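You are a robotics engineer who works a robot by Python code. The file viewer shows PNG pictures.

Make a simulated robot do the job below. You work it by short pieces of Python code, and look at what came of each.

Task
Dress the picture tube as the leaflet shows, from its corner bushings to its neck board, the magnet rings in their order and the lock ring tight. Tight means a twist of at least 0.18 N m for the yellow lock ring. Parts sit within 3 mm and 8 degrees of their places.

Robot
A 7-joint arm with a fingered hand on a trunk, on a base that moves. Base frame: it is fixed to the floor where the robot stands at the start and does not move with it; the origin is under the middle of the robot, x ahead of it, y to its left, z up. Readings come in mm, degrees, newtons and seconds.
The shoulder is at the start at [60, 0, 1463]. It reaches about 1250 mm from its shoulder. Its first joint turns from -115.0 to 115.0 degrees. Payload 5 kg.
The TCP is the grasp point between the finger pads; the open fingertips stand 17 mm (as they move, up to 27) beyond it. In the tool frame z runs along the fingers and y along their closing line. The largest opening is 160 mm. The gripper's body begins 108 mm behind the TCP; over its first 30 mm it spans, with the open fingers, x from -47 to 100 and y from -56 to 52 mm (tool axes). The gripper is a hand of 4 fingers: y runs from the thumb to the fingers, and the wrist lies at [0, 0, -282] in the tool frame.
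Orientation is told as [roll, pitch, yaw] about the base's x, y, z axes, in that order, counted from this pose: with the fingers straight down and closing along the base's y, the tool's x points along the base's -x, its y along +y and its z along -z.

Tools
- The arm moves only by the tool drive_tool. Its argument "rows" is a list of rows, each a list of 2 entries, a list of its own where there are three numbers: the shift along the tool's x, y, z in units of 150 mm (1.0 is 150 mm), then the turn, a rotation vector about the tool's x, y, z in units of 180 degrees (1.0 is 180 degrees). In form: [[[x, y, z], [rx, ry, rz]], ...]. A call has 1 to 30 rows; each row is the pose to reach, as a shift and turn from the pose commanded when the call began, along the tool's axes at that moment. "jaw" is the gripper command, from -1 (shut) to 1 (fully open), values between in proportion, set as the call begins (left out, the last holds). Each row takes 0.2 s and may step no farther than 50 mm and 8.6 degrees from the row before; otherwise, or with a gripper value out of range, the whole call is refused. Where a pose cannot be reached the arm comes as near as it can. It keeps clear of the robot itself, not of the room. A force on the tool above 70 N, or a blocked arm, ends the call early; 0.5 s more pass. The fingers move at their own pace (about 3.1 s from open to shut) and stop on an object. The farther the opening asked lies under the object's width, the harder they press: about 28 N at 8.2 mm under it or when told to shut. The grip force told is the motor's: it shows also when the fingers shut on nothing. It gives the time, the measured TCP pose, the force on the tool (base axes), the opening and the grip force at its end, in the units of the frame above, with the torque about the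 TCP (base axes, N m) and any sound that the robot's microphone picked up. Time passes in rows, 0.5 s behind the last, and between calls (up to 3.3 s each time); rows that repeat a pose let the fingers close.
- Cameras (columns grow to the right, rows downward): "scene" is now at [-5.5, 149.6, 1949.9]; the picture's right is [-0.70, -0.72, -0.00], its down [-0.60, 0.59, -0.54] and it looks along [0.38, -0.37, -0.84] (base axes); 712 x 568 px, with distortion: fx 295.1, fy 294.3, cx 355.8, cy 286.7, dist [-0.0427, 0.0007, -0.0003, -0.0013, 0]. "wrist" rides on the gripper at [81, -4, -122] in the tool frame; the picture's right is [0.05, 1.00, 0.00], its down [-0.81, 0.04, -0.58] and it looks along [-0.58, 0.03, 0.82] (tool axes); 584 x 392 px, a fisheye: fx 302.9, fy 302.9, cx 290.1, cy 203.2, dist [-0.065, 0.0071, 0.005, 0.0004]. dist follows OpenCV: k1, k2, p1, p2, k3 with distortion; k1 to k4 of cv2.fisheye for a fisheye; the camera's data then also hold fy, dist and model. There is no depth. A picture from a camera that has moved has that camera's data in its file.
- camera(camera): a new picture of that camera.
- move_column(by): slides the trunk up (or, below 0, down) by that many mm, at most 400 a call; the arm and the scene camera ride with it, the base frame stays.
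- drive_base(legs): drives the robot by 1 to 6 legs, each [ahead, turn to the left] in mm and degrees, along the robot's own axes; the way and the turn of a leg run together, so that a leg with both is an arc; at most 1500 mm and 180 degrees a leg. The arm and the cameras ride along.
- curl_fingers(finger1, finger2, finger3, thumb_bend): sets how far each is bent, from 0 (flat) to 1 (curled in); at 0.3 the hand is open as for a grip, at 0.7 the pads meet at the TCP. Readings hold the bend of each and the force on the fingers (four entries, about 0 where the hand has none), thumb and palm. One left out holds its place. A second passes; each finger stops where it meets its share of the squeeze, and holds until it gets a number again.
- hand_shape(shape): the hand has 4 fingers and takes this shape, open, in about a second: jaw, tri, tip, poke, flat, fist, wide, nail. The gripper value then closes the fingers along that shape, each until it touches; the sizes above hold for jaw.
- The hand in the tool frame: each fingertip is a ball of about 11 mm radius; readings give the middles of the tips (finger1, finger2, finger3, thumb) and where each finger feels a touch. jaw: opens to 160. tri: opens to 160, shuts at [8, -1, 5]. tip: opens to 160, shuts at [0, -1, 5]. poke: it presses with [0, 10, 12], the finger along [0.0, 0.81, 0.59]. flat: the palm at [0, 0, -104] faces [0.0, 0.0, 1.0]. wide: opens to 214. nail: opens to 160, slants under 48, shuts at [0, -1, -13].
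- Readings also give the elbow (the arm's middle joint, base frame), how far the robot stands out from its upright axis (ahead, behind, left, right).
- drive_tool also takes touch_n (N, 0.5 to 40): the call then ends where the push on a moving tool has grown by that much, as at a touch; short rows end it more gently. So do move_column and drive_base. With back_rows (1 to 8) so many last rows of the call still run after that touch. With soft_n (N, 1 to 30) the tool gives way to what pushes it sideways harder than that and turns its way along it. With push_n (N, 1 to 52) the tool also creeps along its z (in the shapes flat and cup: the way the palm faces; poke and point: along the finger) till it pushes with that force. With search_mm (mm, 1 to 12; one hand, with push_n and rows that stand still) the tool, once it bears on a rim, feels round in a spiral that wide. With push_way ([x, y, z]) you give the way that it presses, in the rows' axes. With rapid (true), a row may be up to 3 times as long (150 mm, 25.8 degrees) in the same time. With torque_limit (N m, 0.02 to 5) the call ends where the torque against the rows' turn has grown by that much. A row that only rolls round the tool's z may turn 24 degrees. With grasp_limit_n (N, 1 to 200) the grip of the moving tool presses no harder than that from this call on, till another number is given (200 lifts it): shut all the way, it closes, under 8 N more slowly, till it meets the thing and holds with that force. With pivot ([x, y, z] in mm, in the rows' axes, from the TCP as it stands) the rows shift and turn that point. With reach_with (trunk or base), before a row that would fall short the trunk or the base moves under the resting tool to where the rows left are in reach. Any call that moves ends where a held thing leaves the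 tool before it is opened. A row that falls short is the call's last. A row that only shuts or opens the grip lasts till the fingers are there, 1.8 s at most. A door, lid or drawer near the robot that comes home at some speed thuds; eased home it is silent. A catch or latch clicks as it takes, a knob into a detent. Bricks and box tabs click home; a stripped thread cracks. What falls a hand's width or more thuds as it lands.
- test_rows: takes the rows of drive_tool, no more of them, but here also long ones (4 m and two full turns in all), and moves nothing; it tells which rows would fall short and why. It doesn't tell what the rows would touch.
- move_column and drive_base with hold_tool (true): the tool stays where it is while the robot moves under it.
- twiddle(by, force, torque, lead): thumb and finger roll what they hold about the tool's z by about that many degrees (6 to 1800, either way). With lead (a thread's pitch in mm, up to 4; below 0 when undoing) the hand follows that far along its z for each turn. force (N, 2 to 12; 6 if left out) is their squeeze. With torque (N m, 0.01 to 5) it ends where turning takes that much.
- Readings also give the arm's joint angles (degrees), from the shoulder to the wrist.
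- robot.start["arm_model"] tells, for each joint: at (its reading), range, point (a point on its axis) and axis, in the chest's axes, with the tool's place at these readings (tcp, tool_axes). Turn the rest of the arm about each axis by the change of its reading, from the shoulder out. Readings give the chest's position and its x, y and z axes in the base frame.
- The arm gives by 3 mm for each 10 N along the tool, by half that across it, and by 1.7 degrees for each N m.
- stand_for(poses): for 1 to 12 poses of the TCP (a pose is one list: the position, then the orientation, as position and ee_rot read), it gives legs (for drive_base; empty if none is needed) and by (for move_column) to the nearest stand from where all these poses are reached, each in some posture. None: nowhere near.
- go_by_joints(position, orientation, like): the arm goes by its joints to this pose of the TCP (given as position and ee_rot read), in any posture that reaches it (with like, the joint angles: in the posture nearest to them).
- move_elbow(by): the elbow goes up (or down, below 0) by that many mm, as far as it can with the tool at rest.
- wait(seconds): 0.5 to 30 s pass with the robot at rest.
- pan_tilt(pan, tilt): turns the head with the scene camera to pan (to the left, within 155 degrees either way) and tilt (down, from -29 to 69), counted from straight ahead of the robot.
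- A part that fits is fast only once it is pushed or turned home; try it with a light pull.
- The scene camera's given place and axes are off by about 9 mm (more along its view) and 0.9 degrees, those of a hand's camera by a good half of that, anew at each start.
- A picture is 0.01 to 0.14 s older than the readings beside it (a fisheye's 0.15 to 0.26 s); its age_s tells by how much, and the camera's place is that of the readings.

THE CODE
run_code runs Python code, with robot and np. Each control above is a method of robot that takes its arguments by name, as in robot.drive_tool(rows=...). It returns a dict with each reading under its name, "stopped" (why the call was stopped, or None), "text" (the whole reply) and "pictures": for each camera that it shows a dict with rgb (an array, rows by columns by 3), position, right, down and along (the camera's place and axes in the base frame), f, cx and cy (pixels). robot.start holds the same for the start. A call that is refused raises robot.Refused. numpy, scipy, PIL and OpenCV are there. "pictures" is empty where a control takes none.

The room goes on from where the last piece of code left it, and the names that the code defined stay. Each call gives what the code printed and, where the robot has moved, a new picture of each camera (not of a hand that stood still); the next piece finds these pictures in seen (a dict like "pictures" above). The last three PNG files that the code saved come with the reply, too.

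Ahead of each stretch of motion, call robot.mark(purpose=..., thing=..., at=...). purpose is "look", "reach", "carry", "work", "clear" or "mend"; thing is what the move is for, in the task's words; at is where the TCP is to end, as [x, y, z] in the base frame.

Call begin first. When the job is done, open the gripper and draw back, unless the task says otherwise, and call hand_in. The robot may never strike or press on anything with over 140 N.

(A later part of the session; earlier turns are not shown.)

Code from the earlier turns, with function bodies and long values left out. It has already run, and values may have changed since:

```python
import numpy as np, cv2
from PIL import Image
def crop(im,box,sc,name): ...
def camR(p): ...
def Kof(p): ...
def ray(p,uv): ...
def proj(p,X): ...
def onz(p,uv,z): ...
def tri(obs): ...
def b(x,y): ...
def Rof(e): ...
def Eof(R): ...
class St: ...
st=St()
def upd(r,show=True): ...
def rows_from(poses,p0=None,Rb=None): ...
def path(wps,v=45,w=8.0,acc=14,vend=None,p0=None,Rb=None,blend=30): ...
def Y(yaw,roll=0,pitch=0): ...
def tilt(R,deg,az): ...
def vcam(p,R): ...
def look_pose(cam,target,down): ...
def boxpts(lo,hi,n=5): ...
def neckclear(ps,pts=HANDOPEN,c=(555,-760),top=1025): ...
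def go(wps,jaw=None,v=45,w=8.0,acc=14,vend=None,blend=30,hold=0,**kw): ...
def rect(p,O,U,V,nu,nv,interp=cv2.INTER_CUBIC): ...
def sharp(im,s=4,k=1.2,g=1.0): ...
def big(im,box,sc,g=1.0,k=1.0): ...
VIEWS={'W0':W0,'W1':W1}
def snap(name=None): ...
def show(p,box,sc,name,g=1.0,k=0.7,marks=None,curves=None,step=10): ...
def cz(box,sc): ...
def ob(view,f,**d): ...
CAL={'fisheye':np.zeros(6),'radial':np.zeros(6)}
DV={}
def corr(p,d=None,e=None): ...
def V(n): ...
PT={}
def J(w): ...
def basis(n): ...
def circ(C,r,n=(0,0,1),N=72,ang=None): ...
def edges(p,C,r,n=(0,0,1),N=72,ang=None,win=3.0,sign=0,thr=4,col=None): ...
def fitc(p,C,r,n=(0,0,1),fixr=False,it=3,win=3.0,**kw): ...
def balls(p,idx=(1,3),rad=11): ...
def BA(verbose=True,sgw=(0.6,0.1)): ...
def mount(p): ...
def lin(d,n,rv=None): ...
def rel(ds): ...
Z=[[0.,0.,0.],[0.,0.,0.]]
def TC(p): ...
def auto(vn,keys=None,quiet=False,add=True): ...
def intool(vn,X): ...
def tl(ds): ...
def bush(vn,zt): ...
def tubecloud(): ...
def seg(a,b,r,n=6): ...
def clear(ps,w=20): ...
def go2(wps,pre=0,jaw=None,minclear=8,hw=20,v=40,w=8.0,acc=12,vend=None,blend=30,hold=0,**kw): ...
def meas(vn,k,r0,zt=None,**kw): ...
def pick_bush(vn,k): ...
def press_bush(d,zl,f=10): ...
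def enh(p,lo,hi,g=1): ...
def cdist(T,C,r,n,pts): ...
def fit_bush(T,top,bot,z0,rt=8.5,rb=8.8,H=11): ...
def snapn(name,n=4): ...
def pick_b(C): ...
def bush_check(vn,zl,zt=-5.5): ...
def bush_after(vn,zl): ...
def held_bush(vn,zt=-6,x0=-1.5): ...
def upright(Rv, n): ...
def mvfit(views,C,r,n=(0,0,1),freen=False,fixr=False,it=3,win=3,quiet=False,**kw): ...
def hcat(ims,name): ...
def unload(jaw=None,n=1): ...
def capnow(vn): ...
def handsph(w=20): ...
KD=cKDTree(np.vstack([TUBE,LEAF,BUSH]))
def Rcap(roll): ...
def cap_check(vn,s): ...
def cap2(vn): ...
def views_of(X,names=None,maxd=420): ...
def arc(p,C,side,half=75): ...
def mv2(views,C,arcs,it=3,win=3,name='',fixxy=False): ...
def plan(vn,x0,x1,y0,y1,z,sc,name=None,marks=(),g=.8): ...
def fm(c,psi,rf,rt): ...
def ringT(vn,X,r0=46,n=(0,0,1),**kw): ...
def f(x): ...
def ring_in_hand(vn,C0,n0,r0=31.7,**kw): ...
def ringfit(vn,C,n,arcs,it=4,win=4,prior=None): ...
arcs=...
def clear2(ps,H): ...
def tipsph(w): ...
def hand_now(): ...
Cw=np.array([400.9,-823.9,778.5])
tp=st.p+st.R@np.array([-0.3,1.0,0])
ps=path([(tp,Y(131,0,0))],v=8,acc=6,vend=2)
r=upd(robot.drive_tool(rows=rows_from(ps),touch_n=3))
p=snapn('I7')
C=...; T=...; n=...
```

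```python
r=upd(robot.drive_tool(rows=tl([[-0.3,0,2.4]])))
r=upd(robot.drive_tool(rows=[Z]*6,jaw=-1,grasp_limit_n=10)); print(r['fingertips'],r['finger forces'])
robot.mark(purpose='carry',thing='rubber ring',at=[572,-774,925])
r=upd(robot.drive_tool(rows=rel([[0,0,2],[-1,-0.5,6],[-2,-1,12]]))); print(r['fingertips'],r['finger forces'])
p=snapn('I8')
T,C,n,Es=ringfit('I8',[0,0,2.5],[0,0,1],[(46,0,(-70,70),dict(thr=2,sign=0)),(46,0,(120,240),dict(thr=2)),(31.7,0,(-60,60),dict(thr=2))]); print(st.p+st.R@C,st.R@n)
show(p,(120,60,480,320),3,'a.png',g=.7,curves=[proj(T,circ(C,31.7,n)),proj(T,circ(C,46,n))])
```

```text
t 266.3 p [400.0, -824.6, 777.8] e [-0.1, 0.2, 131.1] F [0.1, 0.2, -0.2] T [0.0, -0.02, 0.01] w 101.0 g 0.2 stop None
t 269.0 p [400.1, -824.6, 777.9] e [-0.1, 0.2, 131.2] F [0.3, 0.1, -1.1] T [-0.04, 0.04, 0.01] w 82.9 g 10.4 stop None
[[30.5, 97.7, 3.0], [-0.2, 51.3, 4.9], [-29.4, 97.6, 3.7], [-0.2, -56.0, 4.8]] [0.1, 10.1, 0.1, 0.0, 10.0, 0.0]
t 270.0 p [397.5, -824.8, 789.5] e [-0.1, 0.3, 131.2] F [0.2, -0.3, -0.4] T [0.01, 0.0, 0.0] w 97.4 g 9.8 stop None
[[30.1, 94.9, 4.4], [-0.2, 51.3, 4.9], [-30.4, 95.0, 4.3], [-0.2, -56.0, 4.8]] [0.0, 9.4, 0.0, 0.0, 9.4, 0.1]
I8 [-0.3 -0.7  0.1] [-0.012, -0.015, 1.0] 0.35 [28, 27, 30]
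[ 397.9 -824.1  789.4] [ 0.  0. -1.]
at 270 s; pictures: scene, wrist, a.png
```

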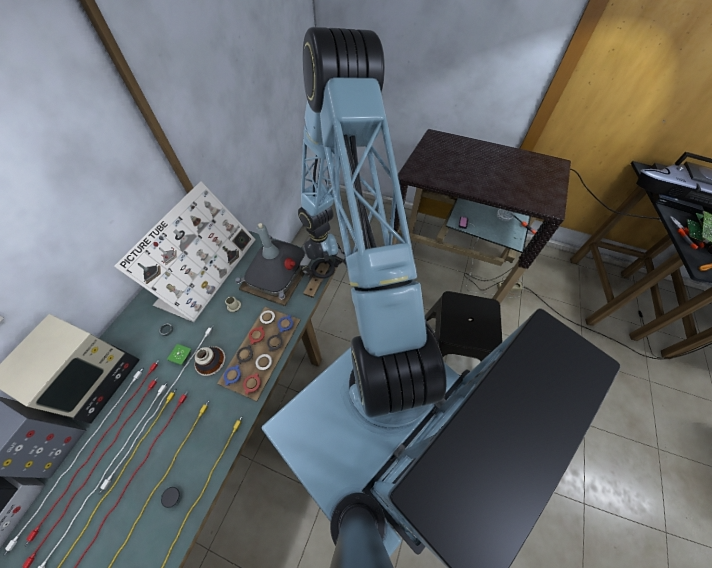

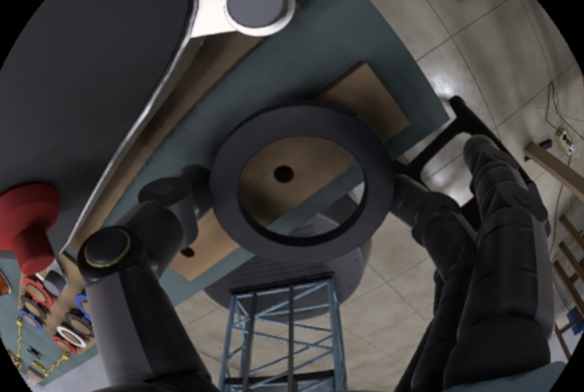

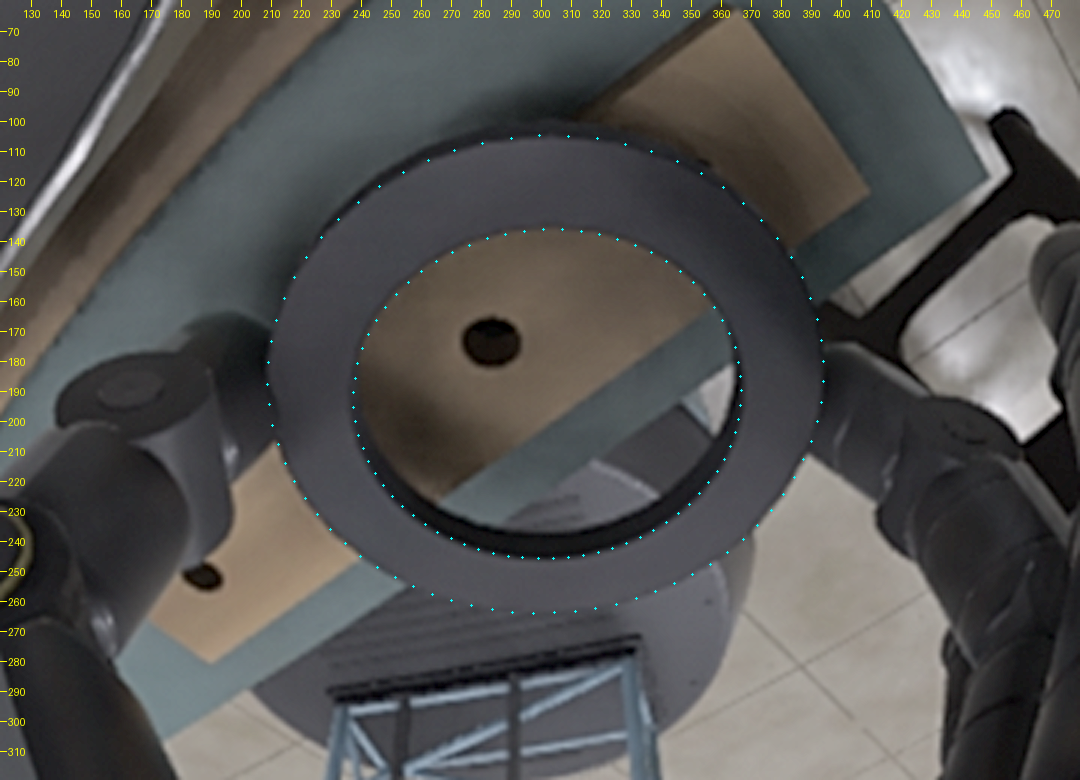

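```python
RING2=np.c_[circ([0,0,3],43,N=24),np.full(24,4.)]
wps=[(np.array([394,-826,880.]),Y(131)),(np.array([430,-812,1000.]),Y(150)),(np.array([490,-796,1056.]),Y(166)),(np.array([572,-773.5,1052.]),Y(180))]
ps=path(wps,v=36,acc=9,blend=30); print(len(ps),clear2(ps,tipsph(92)),clear2(ps,RING2))
assert clear2(ps,tipsph(92))[0]>8
r=upd(robot.drive_tool(rows=rows_from(ps))); print(r['fingertips'],r['finger forces'],r['joint angles'])
p=snapn('I9')
T,C,n,Es=ringfit('I9',[0,0,0.5],[0,0,1],[(46,0,(-70,70),dict(thr=2,sign=0)),(46,0,(120,240),dict(thr=2)),(31.7,0,(-60,60),dict(thr=2))])
show(p,(170,20,440,290),4,'a.png',g=.8,curves=[proj(V('I9'),circ([572,-773.5,1010],14.8)),proj(V('I9'),circ([572,-773.5,884],29.6))])
```

```text
15 (np.float64(20.9), 0, [0.0, -74.0, -28.0, 15.0]) (np.float64(24.9), 11, [42.0, -11.0, 3.0, 4.0])
t 273.6 p [575.7, -775.8, 1052.7] e [-0.3, -0.2, 179.9] F [0.2, 1.0, -0.2] T [0.02, -0.01, 0.02] w 97.4 g 10.3 stop None
[[30.1, 94.9, 4.4], [-0.2, 51.3, 4.9], [-30.4, 95.0, 4.3], [-0.2, -56.0, 4.8]] [0.0, 9.4, 0.0, 0.1, 9.4, 0.0] [35.5, 34.6, 35.9, 103.9, -25.6, 50.1, 72.5]
I9 [ 0.1 -0.9 -0.4] [-0.002, -0.014, 1.0] 0.23 [28, 29, 30]
at 274 s; pictures: scene, wrist, a.png
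```

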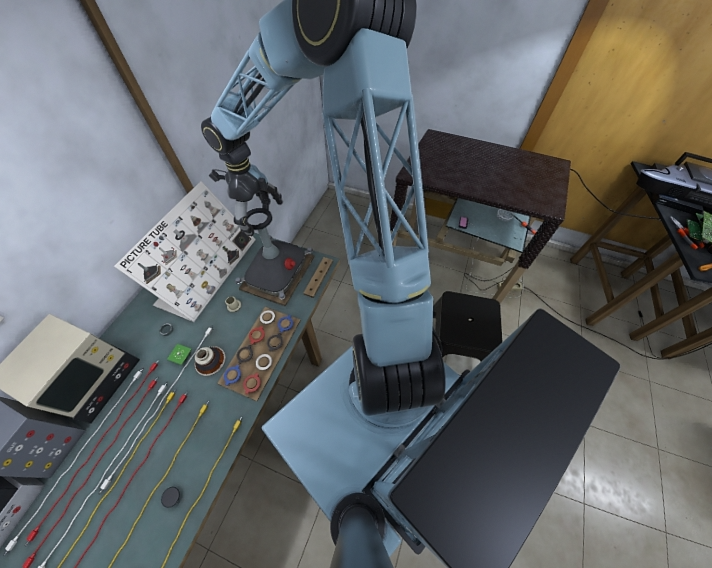

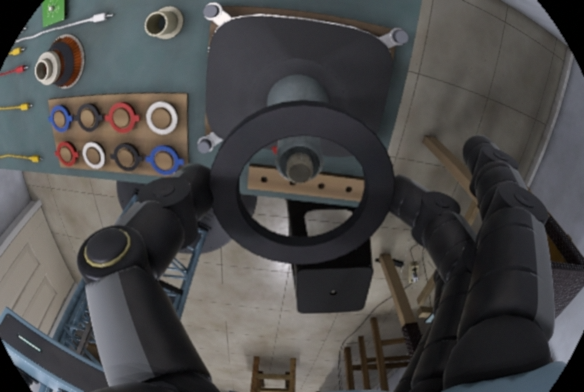

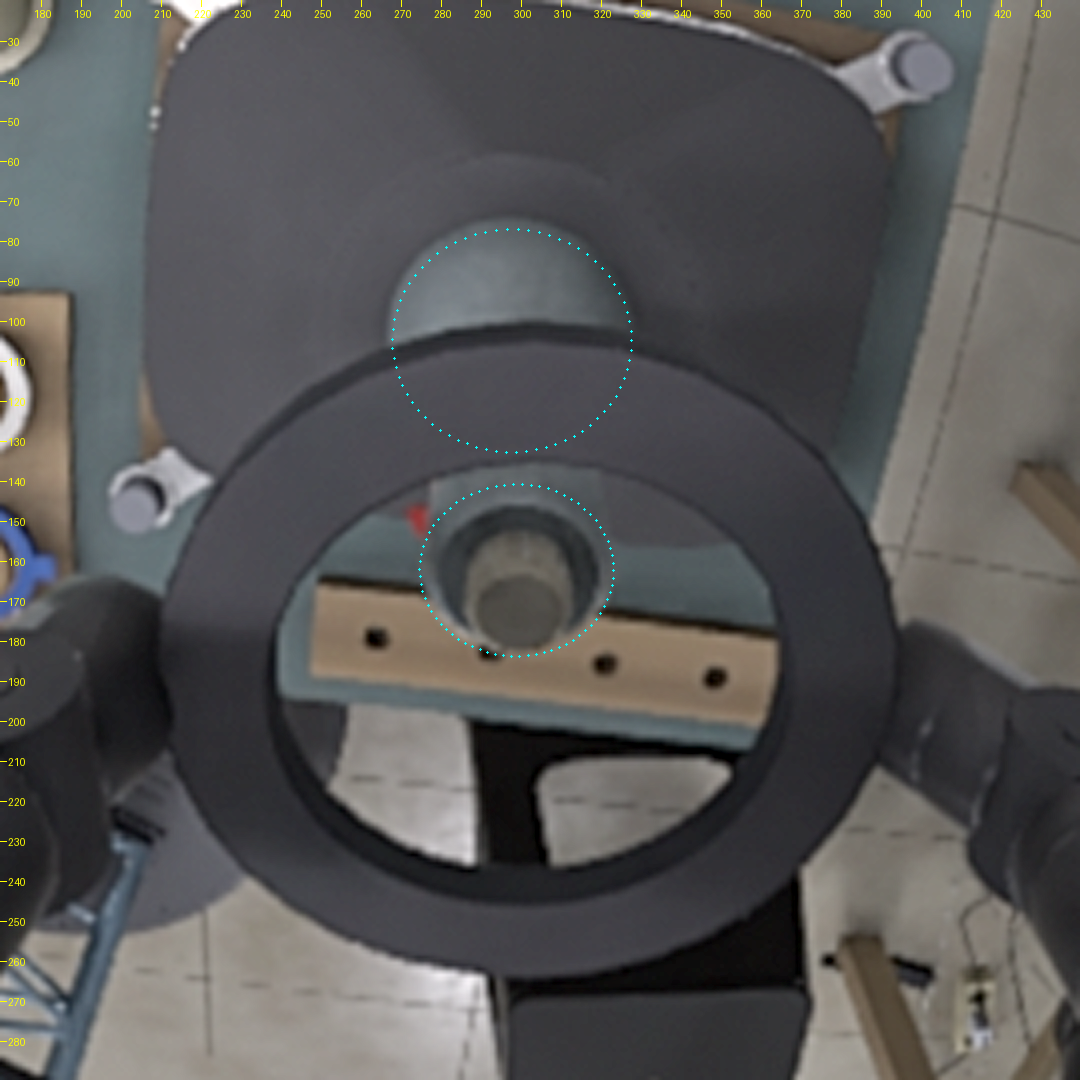

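```python
ps=path([(np.array([573,-774,1020.]),Y(180)),(np.array([572.5,-774,985.]),Y(180))],v=20,acc=8)
r=upd(robot.drive_tool(rows=rows_from(ps)))
p=snapn('I10')
for v in ('I9','I10'): auto(v)
BA(False)
a=show(VIEWS['I9'],(260,130,340,200),8,None,g=.7); b=show(p,(240,170,370,330),6,None,g=.7); a.save('a.png'); b.save('b.png')
```

```text
t 275.3 p [571.1, -773.8, 984.0] e [0.1, -0.1, 180.0] F [0.1, 1.0, -0.5] T [0.01, 0.0, -0.01] w 97.4 g 9.9 stop None
I9 lugFR [ 655.4 -891.   811.5] 11.86 45 True
I9 w1 [ 523.5 -574.8  777.2] 26.25 72 True
I9 w2 [ 464. -421.  777.] 26.46 72 True
I9 h1 [ 418.1 -729.2  770.5] 4.58 72 False
I9 bl1 [ 451.9 -568.6  776.3] 26.4 59 True
I9 bl2 [ 541.9 -354.1  777.1] 26.77 49 True
I9 r1 [ 528.8 -501.1  777. ] 26.24 60 True
I9 r2 [ 469.5 -345.   776.4] 26.72 44 True
I9 holder [ 667.9 -587.8  801.1] 14.03 72 True
I9 h2 [ 414.7 -774.1  770.7] 5.03 45 True
I9 h3 [ 411.2 -818.7  770.8] 4.65 72 True
I9 h4 [ 407.5 -863.5  770.7] 4.72 72 True
I9 bNL [ 499.6 -656.8  822.5] 8.27 48 False
I10 lugFR [ 654.8 -891.5  811.5] 11.82 45 True
I10 w1 [ 523.4 -576.7  777.2] 26.14 72 True
I10 w2 [ 464.3 -423.6  777. ] 26.46 72 True
I10 h1 [ 418.7 -730.3  770.5] 4.54 72 False
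I10 bl1 [ 451.3 -570.8  776.3] 26.81 41 True
I10 bl2 [ 541.9 -357.3  777.1] 26.46 44 True
I10 r1 [ 528.7 -503.4  777. ] 26.1 60 True
I10 r2 [ 469.7 -347.9  776.4] 26.32 43 True
I10 holder [ 667.3 -589.9  801.1] 14.14 72 True
I10 h4 [ 404.5 -865.2  770.7] 6.87 27 False
I10 bNL [ 492.7 -655.9  822.5] 9.23 21 False
at 275 s; pictures: scene, wrist, a.png, b.png
```

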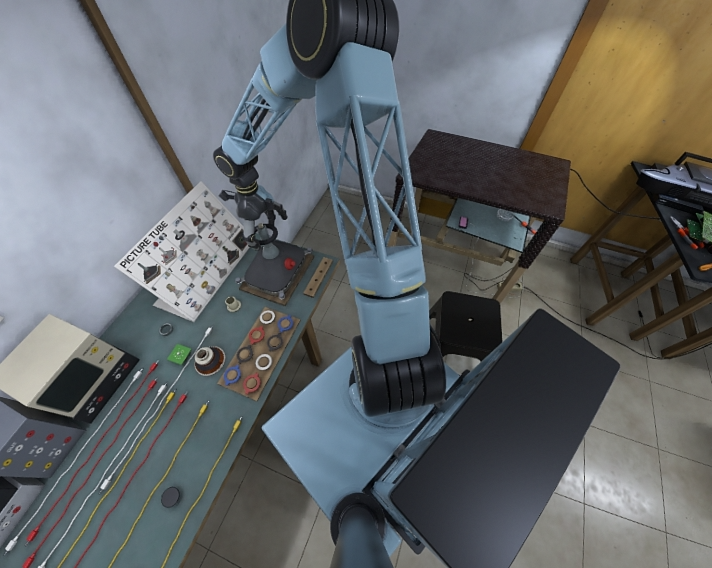

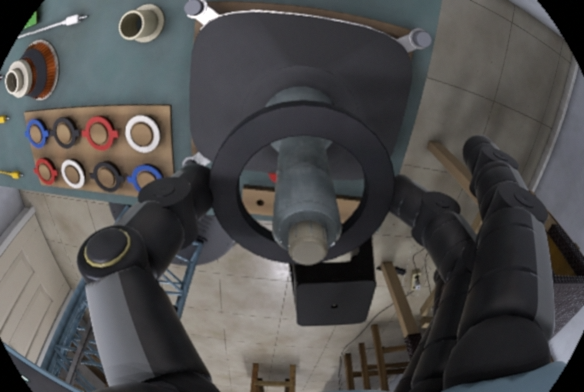

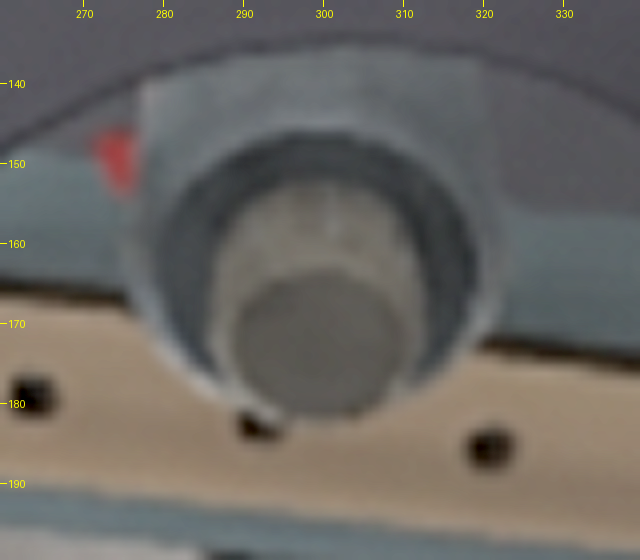

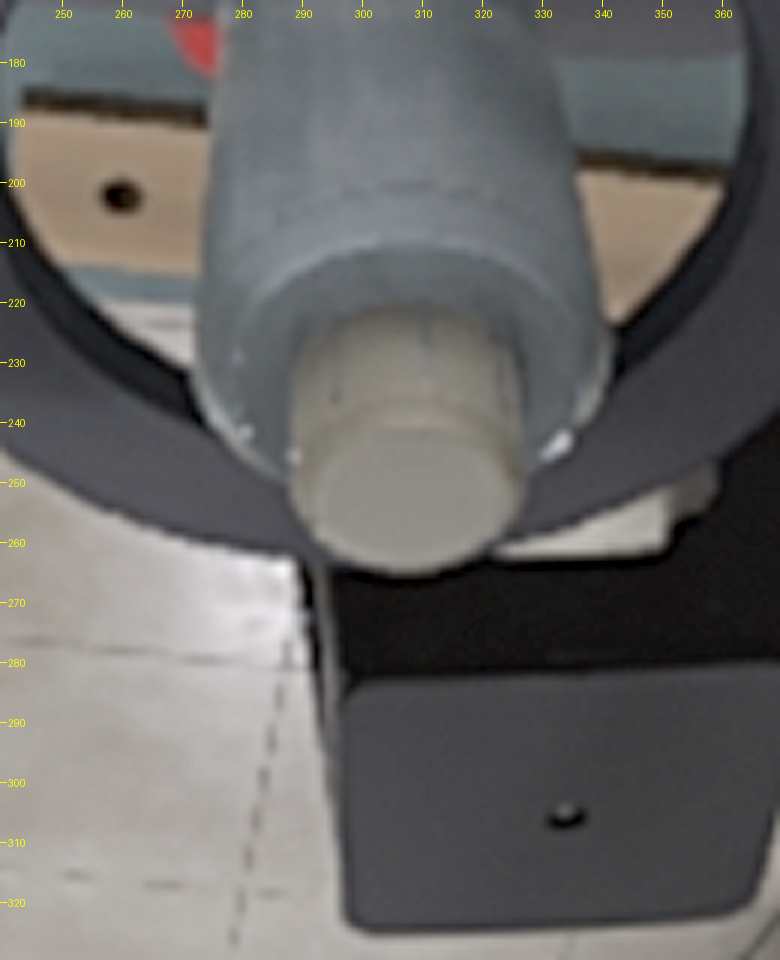

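```python
for nm,f in (('BA',V),('raw',lambda v:corr(VIEWS[v]))):
    X=tri([(f('I9'),(299.5,172)),(f('I10'),(307.3,253.2))]); print(nm,X)
    X=tri([(f('I9'),(299.3,162)),(f('I10'),(306.5,230))]); print(nm,'glass top',X)
C,r_,n=mvfit(['I9','I10'],[572,-774,1020],6.5,thr=2)
print(DV['I9'],DV['I10'],CAL['fisheye'])
T=TC(VIEWS['I10']); print(T['position'])
Ct,r2,e,E=fitc(T,intool('I10',C),r_,thr=2); print(Ct,r2,e)
show(VIEWS['I10'],(240,170,370,330),6,'b.png',g=.7,curves=[proj(V('I10'),circ(C,r_)),proj(V('I10'),circ(C-[0,0,13],12)),proj(V('I10'),circ(C-[0,0,17],14.7))])
```

```text
BA (array([ 572.5, -774.2, 1024.7]), [array([-0.2,  0. ]), array([ 0.3, -0. ])])
BA glass top (array([ 570.9, -774.5, 1009.1]), [array([-0.1,  0. ]), array([ 0.1, -0. ])])
raw (array([ 574. , -773.9, 1024.8]), [array([ 0.5, -0.1]), array([-0.8,  0.1])])
raw glass top (array([ 572.5, -774.1, 1009.5]), [array([ 0.6, -0.1]), array([-0.9,  0.1])])
C [ 572.  -774.4 1021.3] r 7.99 n [0.0, 0.0, 1.0] {'I9': 0.34, 'I10': 0.57}
[ 0.3  0.7  0.3 -0.2  0.1  0. ] [-0.2  0.8  0.1 -0.1 -0.  -0.1] [-5.1  0.4 -1.8  0.4 -0.9  0.1]
[  80.9   -8.8 -121.6]
[ -0.2   0.4 -36.3] 8.181452783558187 0.3427190456960627
at 275 s; pictures: b.png
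```

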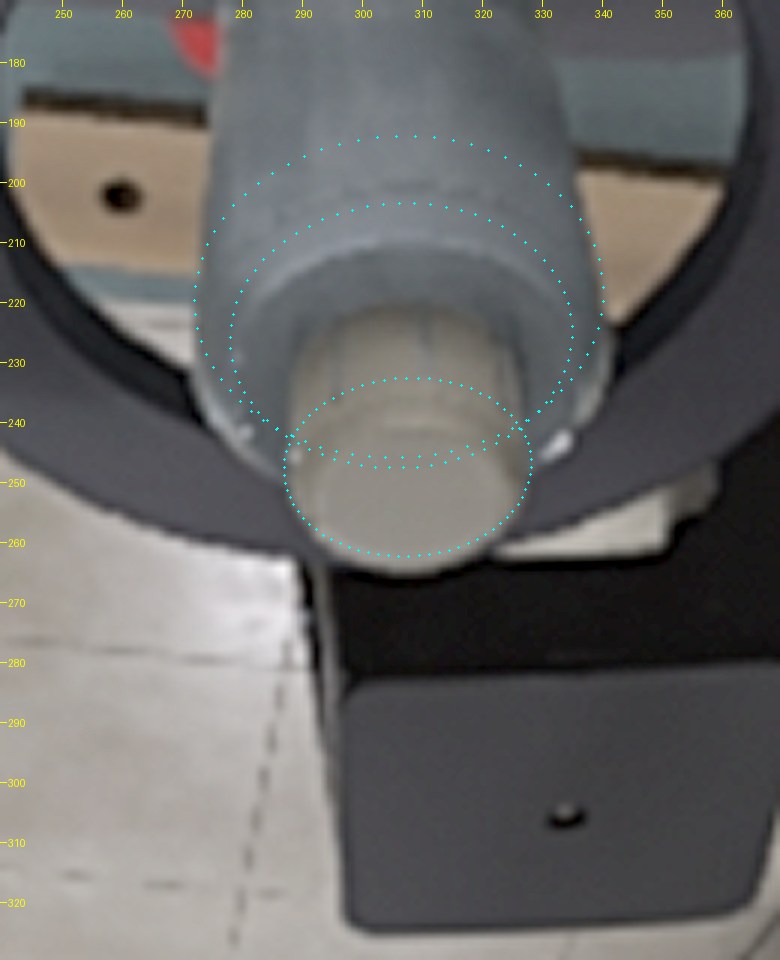

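```python
PT['neck']=np.array([572.3,-774.3,1024.])
tp=st.p+st.R@np.array([0.8,1.0,0]); tp[2]=945
r=upd(robot.drive_tool(rows=rows_from(path([(tp,Y(180))],v=16,acc=8,vend=4))))
r=upd(robot.drive_tool(rows=lin([0,0,925.5-st.p[2]],5),touch_n=2.5)); print(r['finger forces'])
p=snapn('I11'); auto('I11',quiet=True); BA(False)
show(p,(170,60,440,392),3,'a.png',g=.7,curves=[proj(V('I11'),circ([572.3,-774.3,884],29.6)),proj(V('I11'),circ([572.3,-774.3,1024],6.3))])
```

```text
t 276.5 p [571.5, -775.1, 945.7] e [0.2, -0.2, 180.0] F [-0.4, 0.5, -0.2] T [0.01, 0.01, -0.04] w 97.4 g 10.2 stop None
t 277.8 p [571.3, -776.3, 927.1] e [0.1, -0.2, 179.9] F [-0.8, 0.4, 0.4] T [-0.01, 0.06, 0.01] w 97.4 g 9.8 stop None
[0.1, 9.4, 0.0, 0.1, 9.3, 0.0]
at 278 s; pictures: scene, wrist, a.png
```

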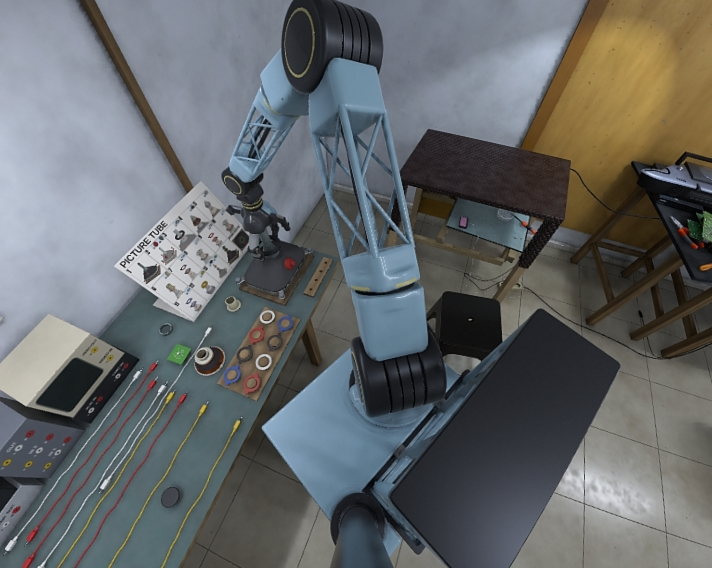

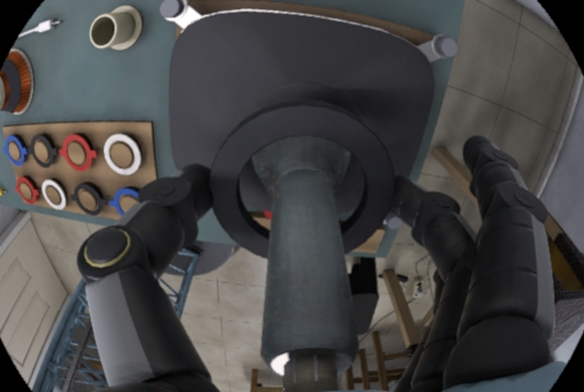

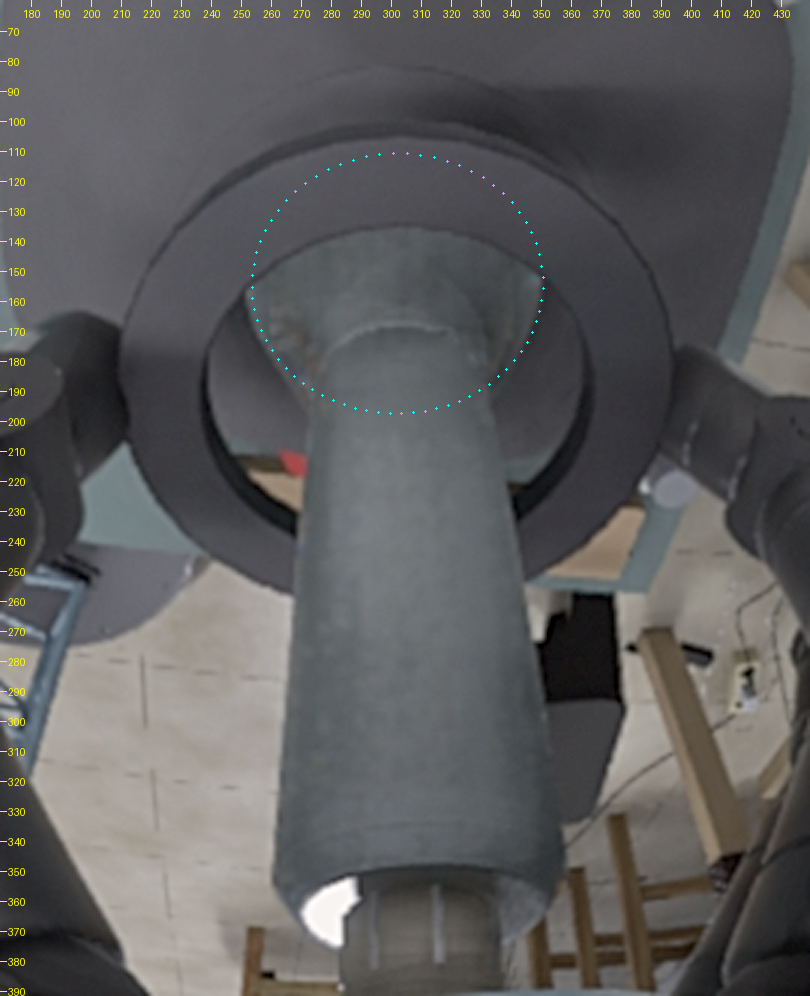

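```python
r=upd(robot.drive_tool(rows=lin([0.3,0.6,-4],2),touch_n=2.5))
robot.mark(purpose='clear',thing='rubber ring',at=[572,-774,1050])
r=upd(robot.drive_tool(rows=[Z]*3,jaw=J(108))); print(r['text'].split('\n')[-3:], [l for l in r['text'].split('\n') if 'sound' in l])
p=snapn('I12'); auto('I12',quiet=True); BA(False)
show(p,(170,40,440,300),4,'a.png',g=.6,curves=[proj(V('I12'),circ([572.3,-774.3,890],46))])
```

```text
t 278.5 p [571.4, -774.4, 923.8] e [0.2, -0.2, 180.0] F [-0.2, -0.1, -1.1] T [0.02, 0.04, -0.01] w 97.4 g 10.2 stop None
t 280.4 p [571.9, -774.3, 923.7] e [0.2, -0.1, 180.0] F [-0.2, -0.6, 0.1] T [0.01, -0.01, 0.0] w 109.7 g 0.1 stop None
['chest position: [15.8, -344.7, 1209.4]', 'chest axes: [[0.8666, -0.499, -0.0001], [0.499, 0.8666, 0.0], [0.0001, -0.0001, 1.0]]', 'head pan, tilt: [-44.3, 57.6]'] []
at 280 s; pictures: scene, wrist, a.png
```

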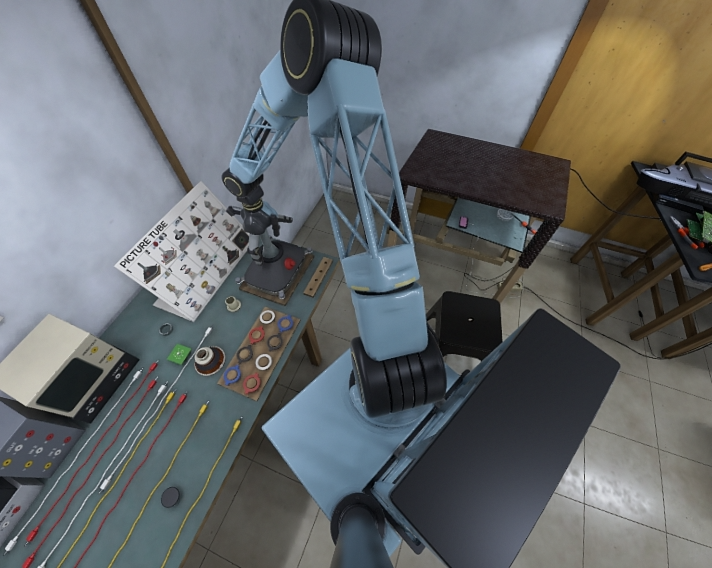

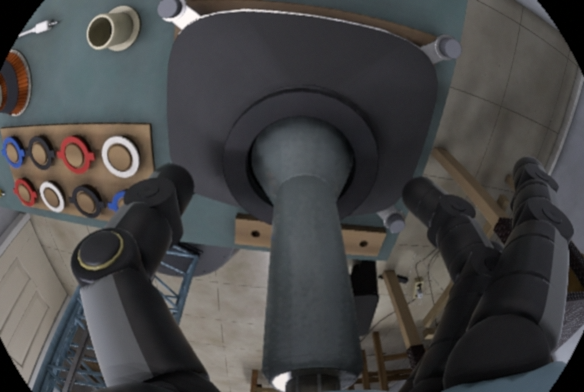

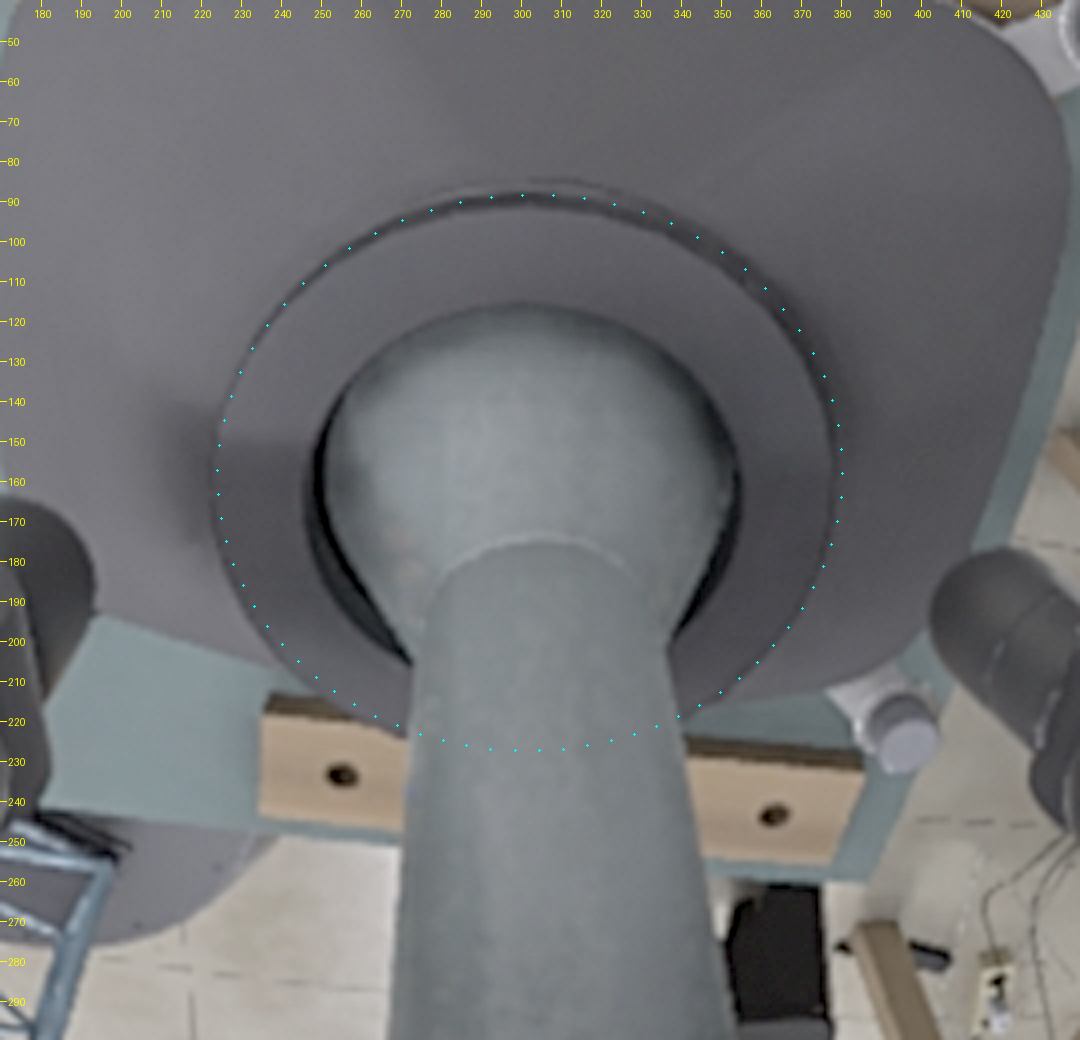

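```python
T,C,n,Es=ringfit('I12',intool('I12',[571,-773.3,890]),[0,0,1],[(46,0,(-50,50),dict(thr=1.5,sign=-1)),(46,0,(215,290),dict(thr=1.5,sign=1)),(31.7,0,(-60,60),dict(thr=2)),(31.7,0,(235,280),dict(thr=2,sign=1)),(31.7,0,(80,125),dict(thr=1.5,sign=1))],win=2.5)
print(C,'neck axis in tool',intool('I12',[572.3,-774.3,890]))
ims=[]
best=[]
for v in VIEWS:
    p=V(v)
    if p['model']!='fisheye': continue
    uv=proj(p,[641,-379,795]); d=np.linalg.norm(np.array([641,-379,795])-p['position'])
    if 45<uv[0]<540 and 45<uv[1]<350 and np.hypot(uv[0]-290,uv[1]-203)<270: best.append((round(d),v,uv.round().tolist(),p['position'].round().tolist()))
print(sorted(best)[:20])
```

```text
I12 [-0.5 -1.5 30.9] [-0.01, 0.016, 1.0] 0.17 [7, 23, 30, 27, 30]
[-0.5 -1.5 30.9] neck axis in tool [-0.4  0.1 33.4]
[(138, 'H10', [100.0, 70.0], [671.0, -456.0, 906.0]), (140, 'H11', [87.0, 96.0], [673.0, -464.0, 902.0]), (151, 'H12', [105.0, 83.0], [672.0, -463.0, 916.0]), (151, 'H13', [106.0, 83.0], [671.0, -463.0, 916.0]), (170, 'H9', [127.0, 67.0], [677.0, -460.0, 941.0]), (189, 'H7', [52.0, 239.0], [693.0, -529.0, 897.0]), (193, 'H3', [133.0, 274.0], [706.0, -526.0, 901.0]), (194, 'H2', [133.0, 276.0], [706.0, -527.0, 901.0]), (197, 'H5', [63.0, 223.0], [692.0, -529.0, 912.0]), (198, 'H4', [135.0, 266.0], [705.0, -527.0, 909.0]), (213, 'H14', [119.0, 80.0], [674.0, -492.0, 972.0]), (230, 'H1', [157.0, 221.0], [705.0, -529.0, 957.0]), (334, 'H0', [74.0, 106.0], [580.0, -596.0, 1041.0]), (561, 'A0', [91.0, 74.0], [659.0, -732.0, 1230.0]), (563, 'A1', [86.0, 73.0], [653.0, -735.0, 1231.0]), (950, 'W0', [338.0, 307.0], [-120.0, -551.0, 1337.0])]
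at 280 s; pictures: none, as the robot has not moved
```

```python
ims=[]
for v in ('H10','H9','H3','H1'):
    p=V(v); uv=proj(p,[641,-379,795]); d=np.linalg.norm(np.array([641,-379,795])-p['position']); h=int(303*62/d)
    I=show(p,(uv[0]-h,uv[1]-h,uv[0]+h,uv[1]+h),600/(2*h),None,g=.7); ims.append(I)
W=Image.new('RGB',(1220,1220))
for i,I in enumerate(ims): W.paste(I,((i%2)*610,(i//2)*610))
W.save('a.png')
import os; print([f for f in os.listdir('.') if f.endswith('.png')])
```

```text
['a.png', 'c.png', 'sc.png', 'wr.png', 'b.png']
at 280 s; pictures: a.png
```

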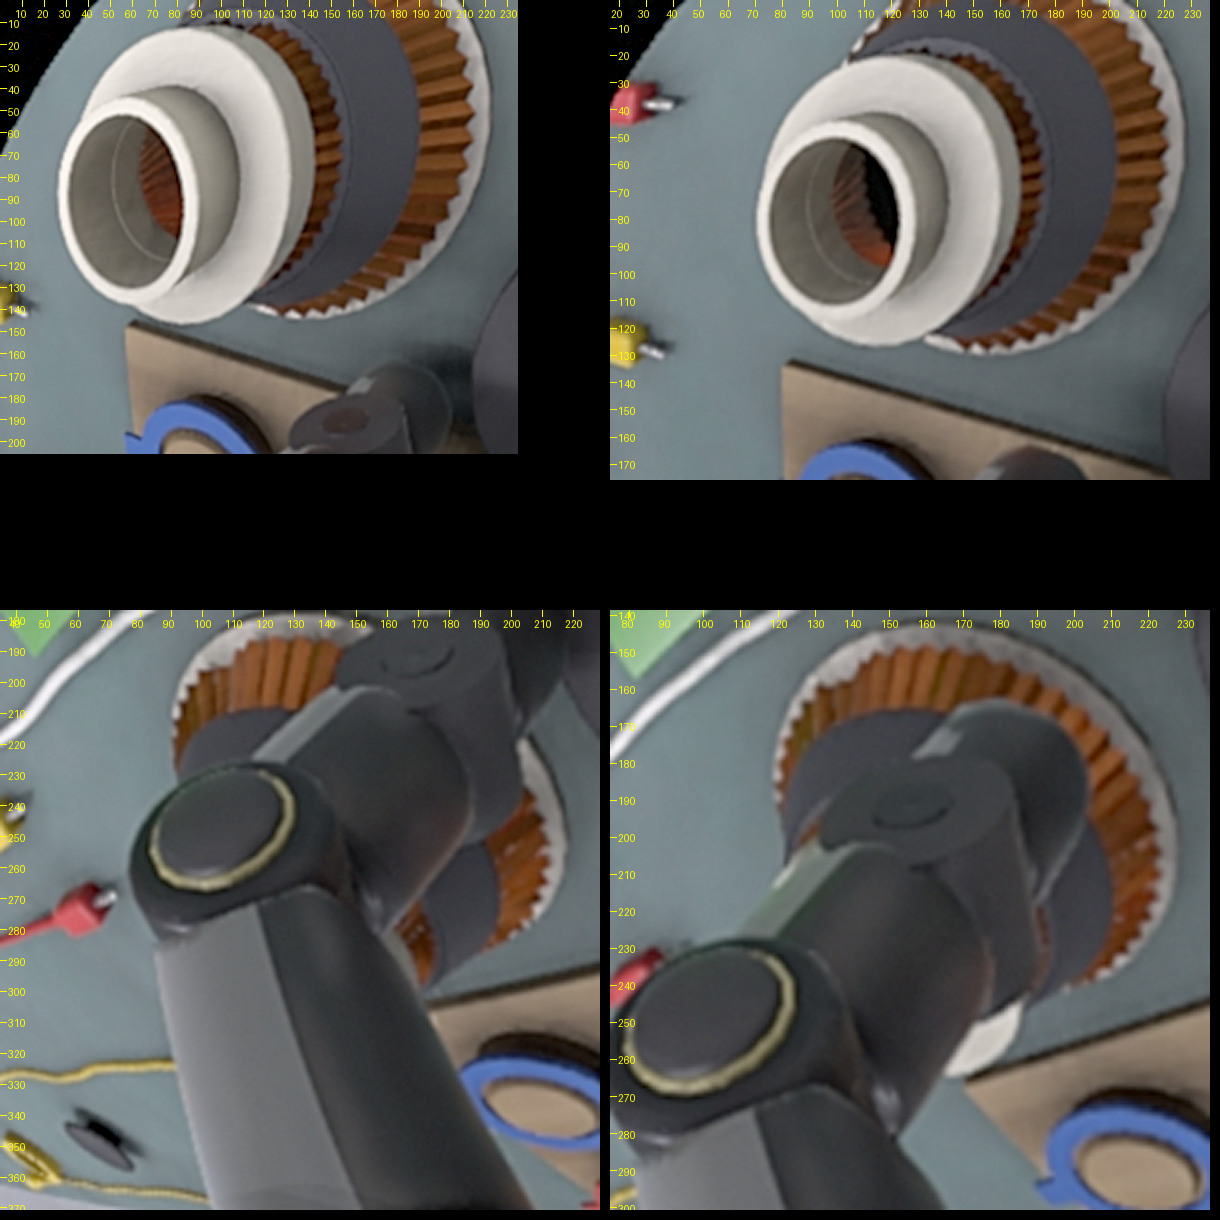

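```python
vs=['H9','H10','H12','H14','H0','I9','I10']
C1,r1,_=mvfit(vs,[641.3,-378.3,824],15.6,sign=1,thr=4,win=2.5)
C2,r2,_=mvfit(vs,C1,18,thr=4,win=1.5,sign=-1,ang=(200,340))
C3,r3,_=mvfit(vs,[641.3,-378.3,813],29,thr=3,win=2.5,sign=-1)
C4,r4,_=mvfit(vs,[641.3,-378.3,762],48,thr=3,win=2.5,sign=-1,ang=(200,340))
ims=[]
for v in ('H10','H9'):
    p=V(v); uv=proj(p,[641,-379,795]); d=np.linalg.norm(np.array([641,-379,795])-p['position']); h=int(303*62/d)
    I=show(p,(uv[0]-h,uv[1]-h,uv[0]+h,uv[1]+h),800/(2*h),None,g=.7,curves=[proj(p,circ(C1,r1)),proj(p,circ(C2,r2)),proj(p,circ(C3,r3)),proj(p,circ(C3-[0,0,7],r3,ang=(200,340),N=30)),proj(p,circ([*C3[:2],797],30,ang=(200,340),N=30)),proj(p,circ([*C3[:2],777],40,ang=(200,340),N=30))]); ims.append(I)
W=Image.new('RGB',(1500,700))
for i,I in enumerate(ims): W.paste(I,(i*720,0))
W.save('a.png')
```

```text
C [ 640.8 -379.8  826.1] r 14.81 n [0.0, 0.0, 1.0] {'H9': 0.1, 'H10': 1.25, 'H12': 1.18, 'H14': 0.37, 'H0': 0.64, 'I9': 0.5, 'I10': 0.39}
C [ 640.3 -378.2  822.6] r 17.57 n [0.0, 0.0, 1.0] {'H9': 0.41, 'H10': 0.97, 'H12': 0.59, 'H14': 0.18, 'H0': 0.45, 'I9': 0.26, 'I10': 0.14}
C [ 640.4 -378.3  811.3] r 28.22 n [0.0, 0.0, 1.0] {'H9': 0.37, 'H10': 0.96, 'H12': 0.97, 'H14': 0.67, 'H0': 0.19, 'I9': 0.09, 'I10': 0.16}
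C [ 640.4 -376.3  762. ] r 51.07 n [0.0, 0.0, 1.0] {'H9': 0.98, 'H10': 0.24, 'H12': 0.92, 'H14': 0.9, 'H0': 0.2, 'I9': 0.1, 'I10': 0.12}
at 280 s; pictures: a.png
```

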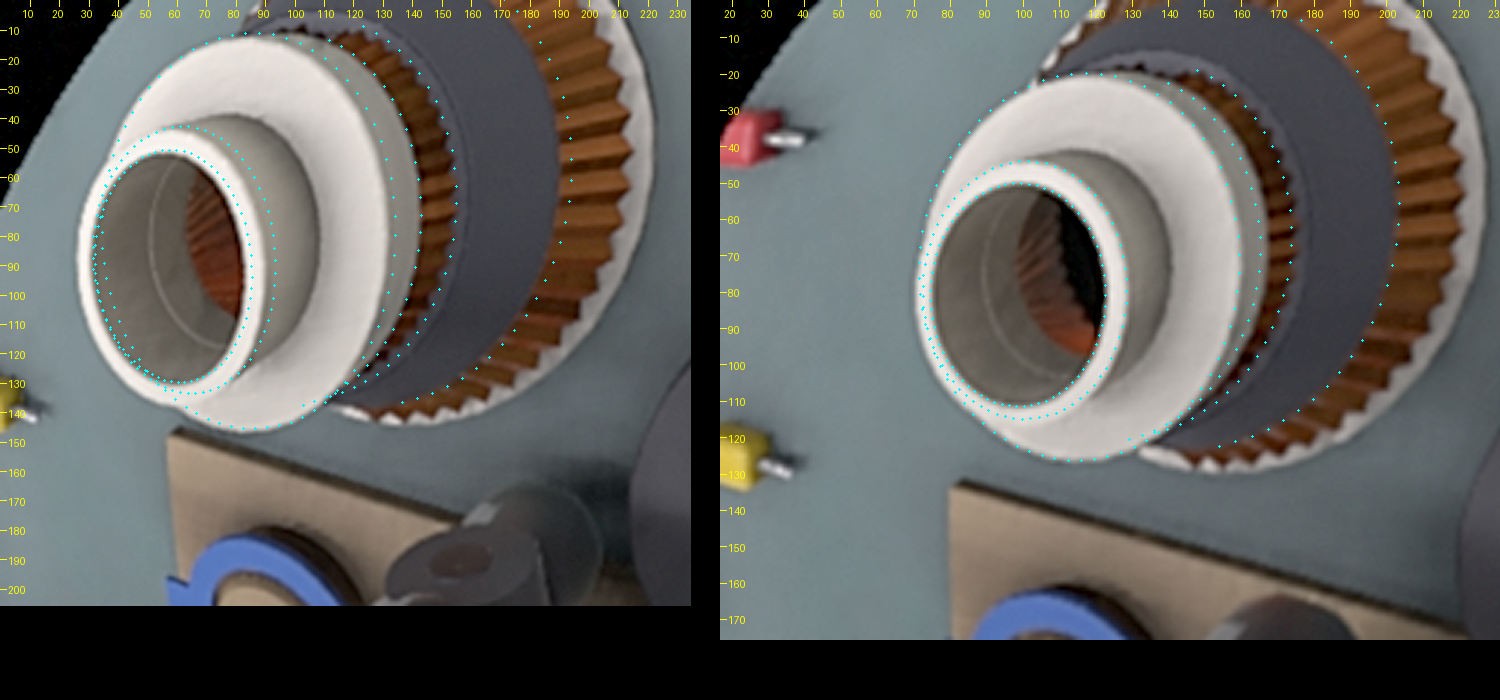

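```python
def go3(wps,H,extra=None,pre=0,jaw=None,minclear=8,v=40,w=8.0,acc=12,vend=None,blend=30,hold=0,**kw):
    ps=path(wps,v=v,w=w,acc=acc,vend=vend,blend=blend)
    P=[(st.p,st.R)]+ps; dn=[((a[0]+b[0])/2,b[1]) for a,b in zip(P[:-1],P[1:])]+ps
    c=clear2(dn,H); c2=clear2(dn,extra) if extra is not None else None; print('rows',len(ps)+pre+hold,'clear',c,c2)
    assert c[0]>=minclear and (c2 is None or c2[0]>=minclear)
    rows=[Z]*pre+rows_from(ps+[ps[-1]]*hold); assert len(rows)<=30
    if jaw is not None: kw['jaw']=jaw
    r=upd(robot.drive_tool(rows=rows,**kw)); print('   j',r['joint angles'],'ff',r['finger forces'],[l for l in r['text'].split('\n') if 'sound' in l or 'short' in l]); return r
print(KD.data[:,2].max(), KD.query([572,-774,1030]))
PSI=265.5
wps=[(np.array([572,-774,1010.]),Y(190)),(np.array([576,-750,1062.]),Y(202)),(np.array([600,-620,1030.]),Y(225)),(np.array([636,-420,915.]),Y(260)),(np.array([640.5,-379,862.]),Y(PSI))]
robot.mark(purpose='reach',thing='yoke',at=[640.5,-378.5,812.5])
Hh=tipsph(78); Hh=Hh[Hh[:,2]>-125]
go3(wps,Hh,jaw=J(78),v=45,acc=14)
p=snapn('J0'); auto('J0',quiet=True); BA(False)
```

```text
1026.849635795015 (8.185787230510652, 2536)
rows 16 clear (np.float64(18.0), 3, [0.0, 50.0, 6.0, 11.0]) None
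t 284.3 p [642.9, -379.6, 859.8] e [0.6, 0.1, -94.6] F [0.6, 0.4, 0.6] T [0.0, -0.01, -0.02] w 78.5 g 0.1 stop None
   j [3.6, 50.8, 40.9, 117.0, -60.0, 35.7, 54.1] ff [0.1, 0.0, 0.0, 0.1, 0.0, 0.0] []
at 284 s; pictures: scene, wrist
```

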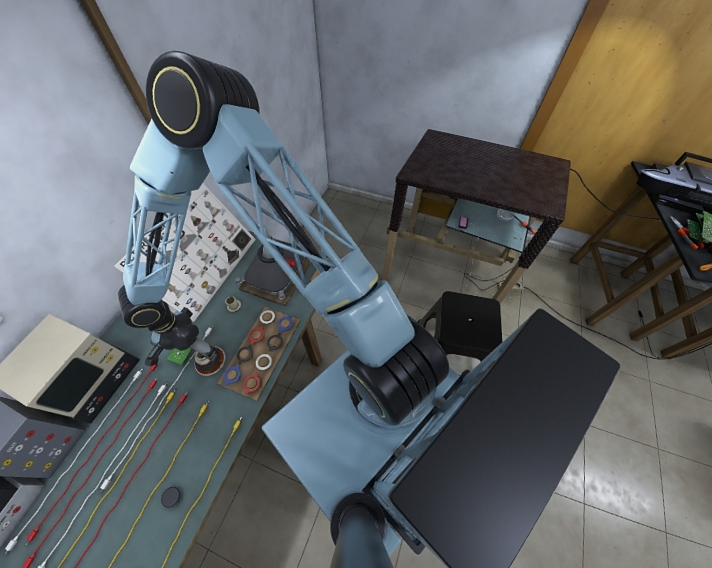

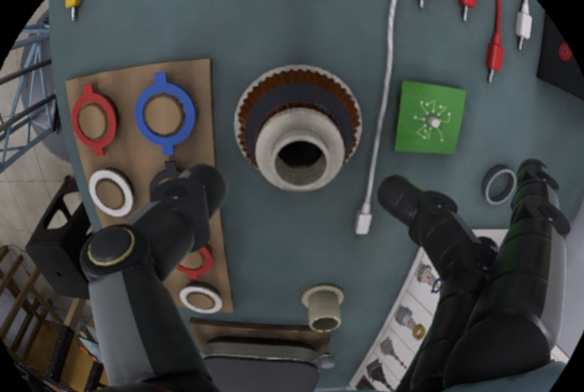

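```python
T=TC(VIEWS['J0'])
print(DV['J0'])
Xt=intool('J0',[640.5,-378.5,825]); Xc=intool('J0',[640.5,-378.5,812.5]); Xb=intool('J0',[640.5,-378.5,762]); print(Xt,Xc,Xb)
a=fitc(T,Xt,15,sign=1,win=2.5); print('bore',a[:3])
b=fitc(T,Xc,28.3,sign=-1,win=2.5,ang=(70,290)); print('collar',b[:3])
c=fitc(T,Xb,50,sign=-1,win=3,ang=(-100,100)); print('base',c[:3])
show(VIEWS['J0'],(225,55,375,205),7,'a.png',g=.7,curves=[a[3],b[3],c[3]])
show(VIEWS['J0'],(385,70,535,220),7,'b.png',g=.7)
```

```text
[-0.3 -0.  -0.5  0.  -0.  -0. ]
[-0.1 -1.4 35.8] [-0.1 -1.5 48.3] [-0.1 -1.9 98.8]
bore (array([-0.4, -1.4, 35.8]), np.float64(14.971056084583498), np.float64(0.07915682495253318))
collar (array([ 0. , -1.6, 48.3]), np.float64(27.81400768737701), np.float64(0.07682476547457107))
base (array([-0.8, -2. , 98.8]), np.float64(50.04726067473533), np.float64(0.08463879292308718))
at 284 s; pictures: a.png, b.png
```

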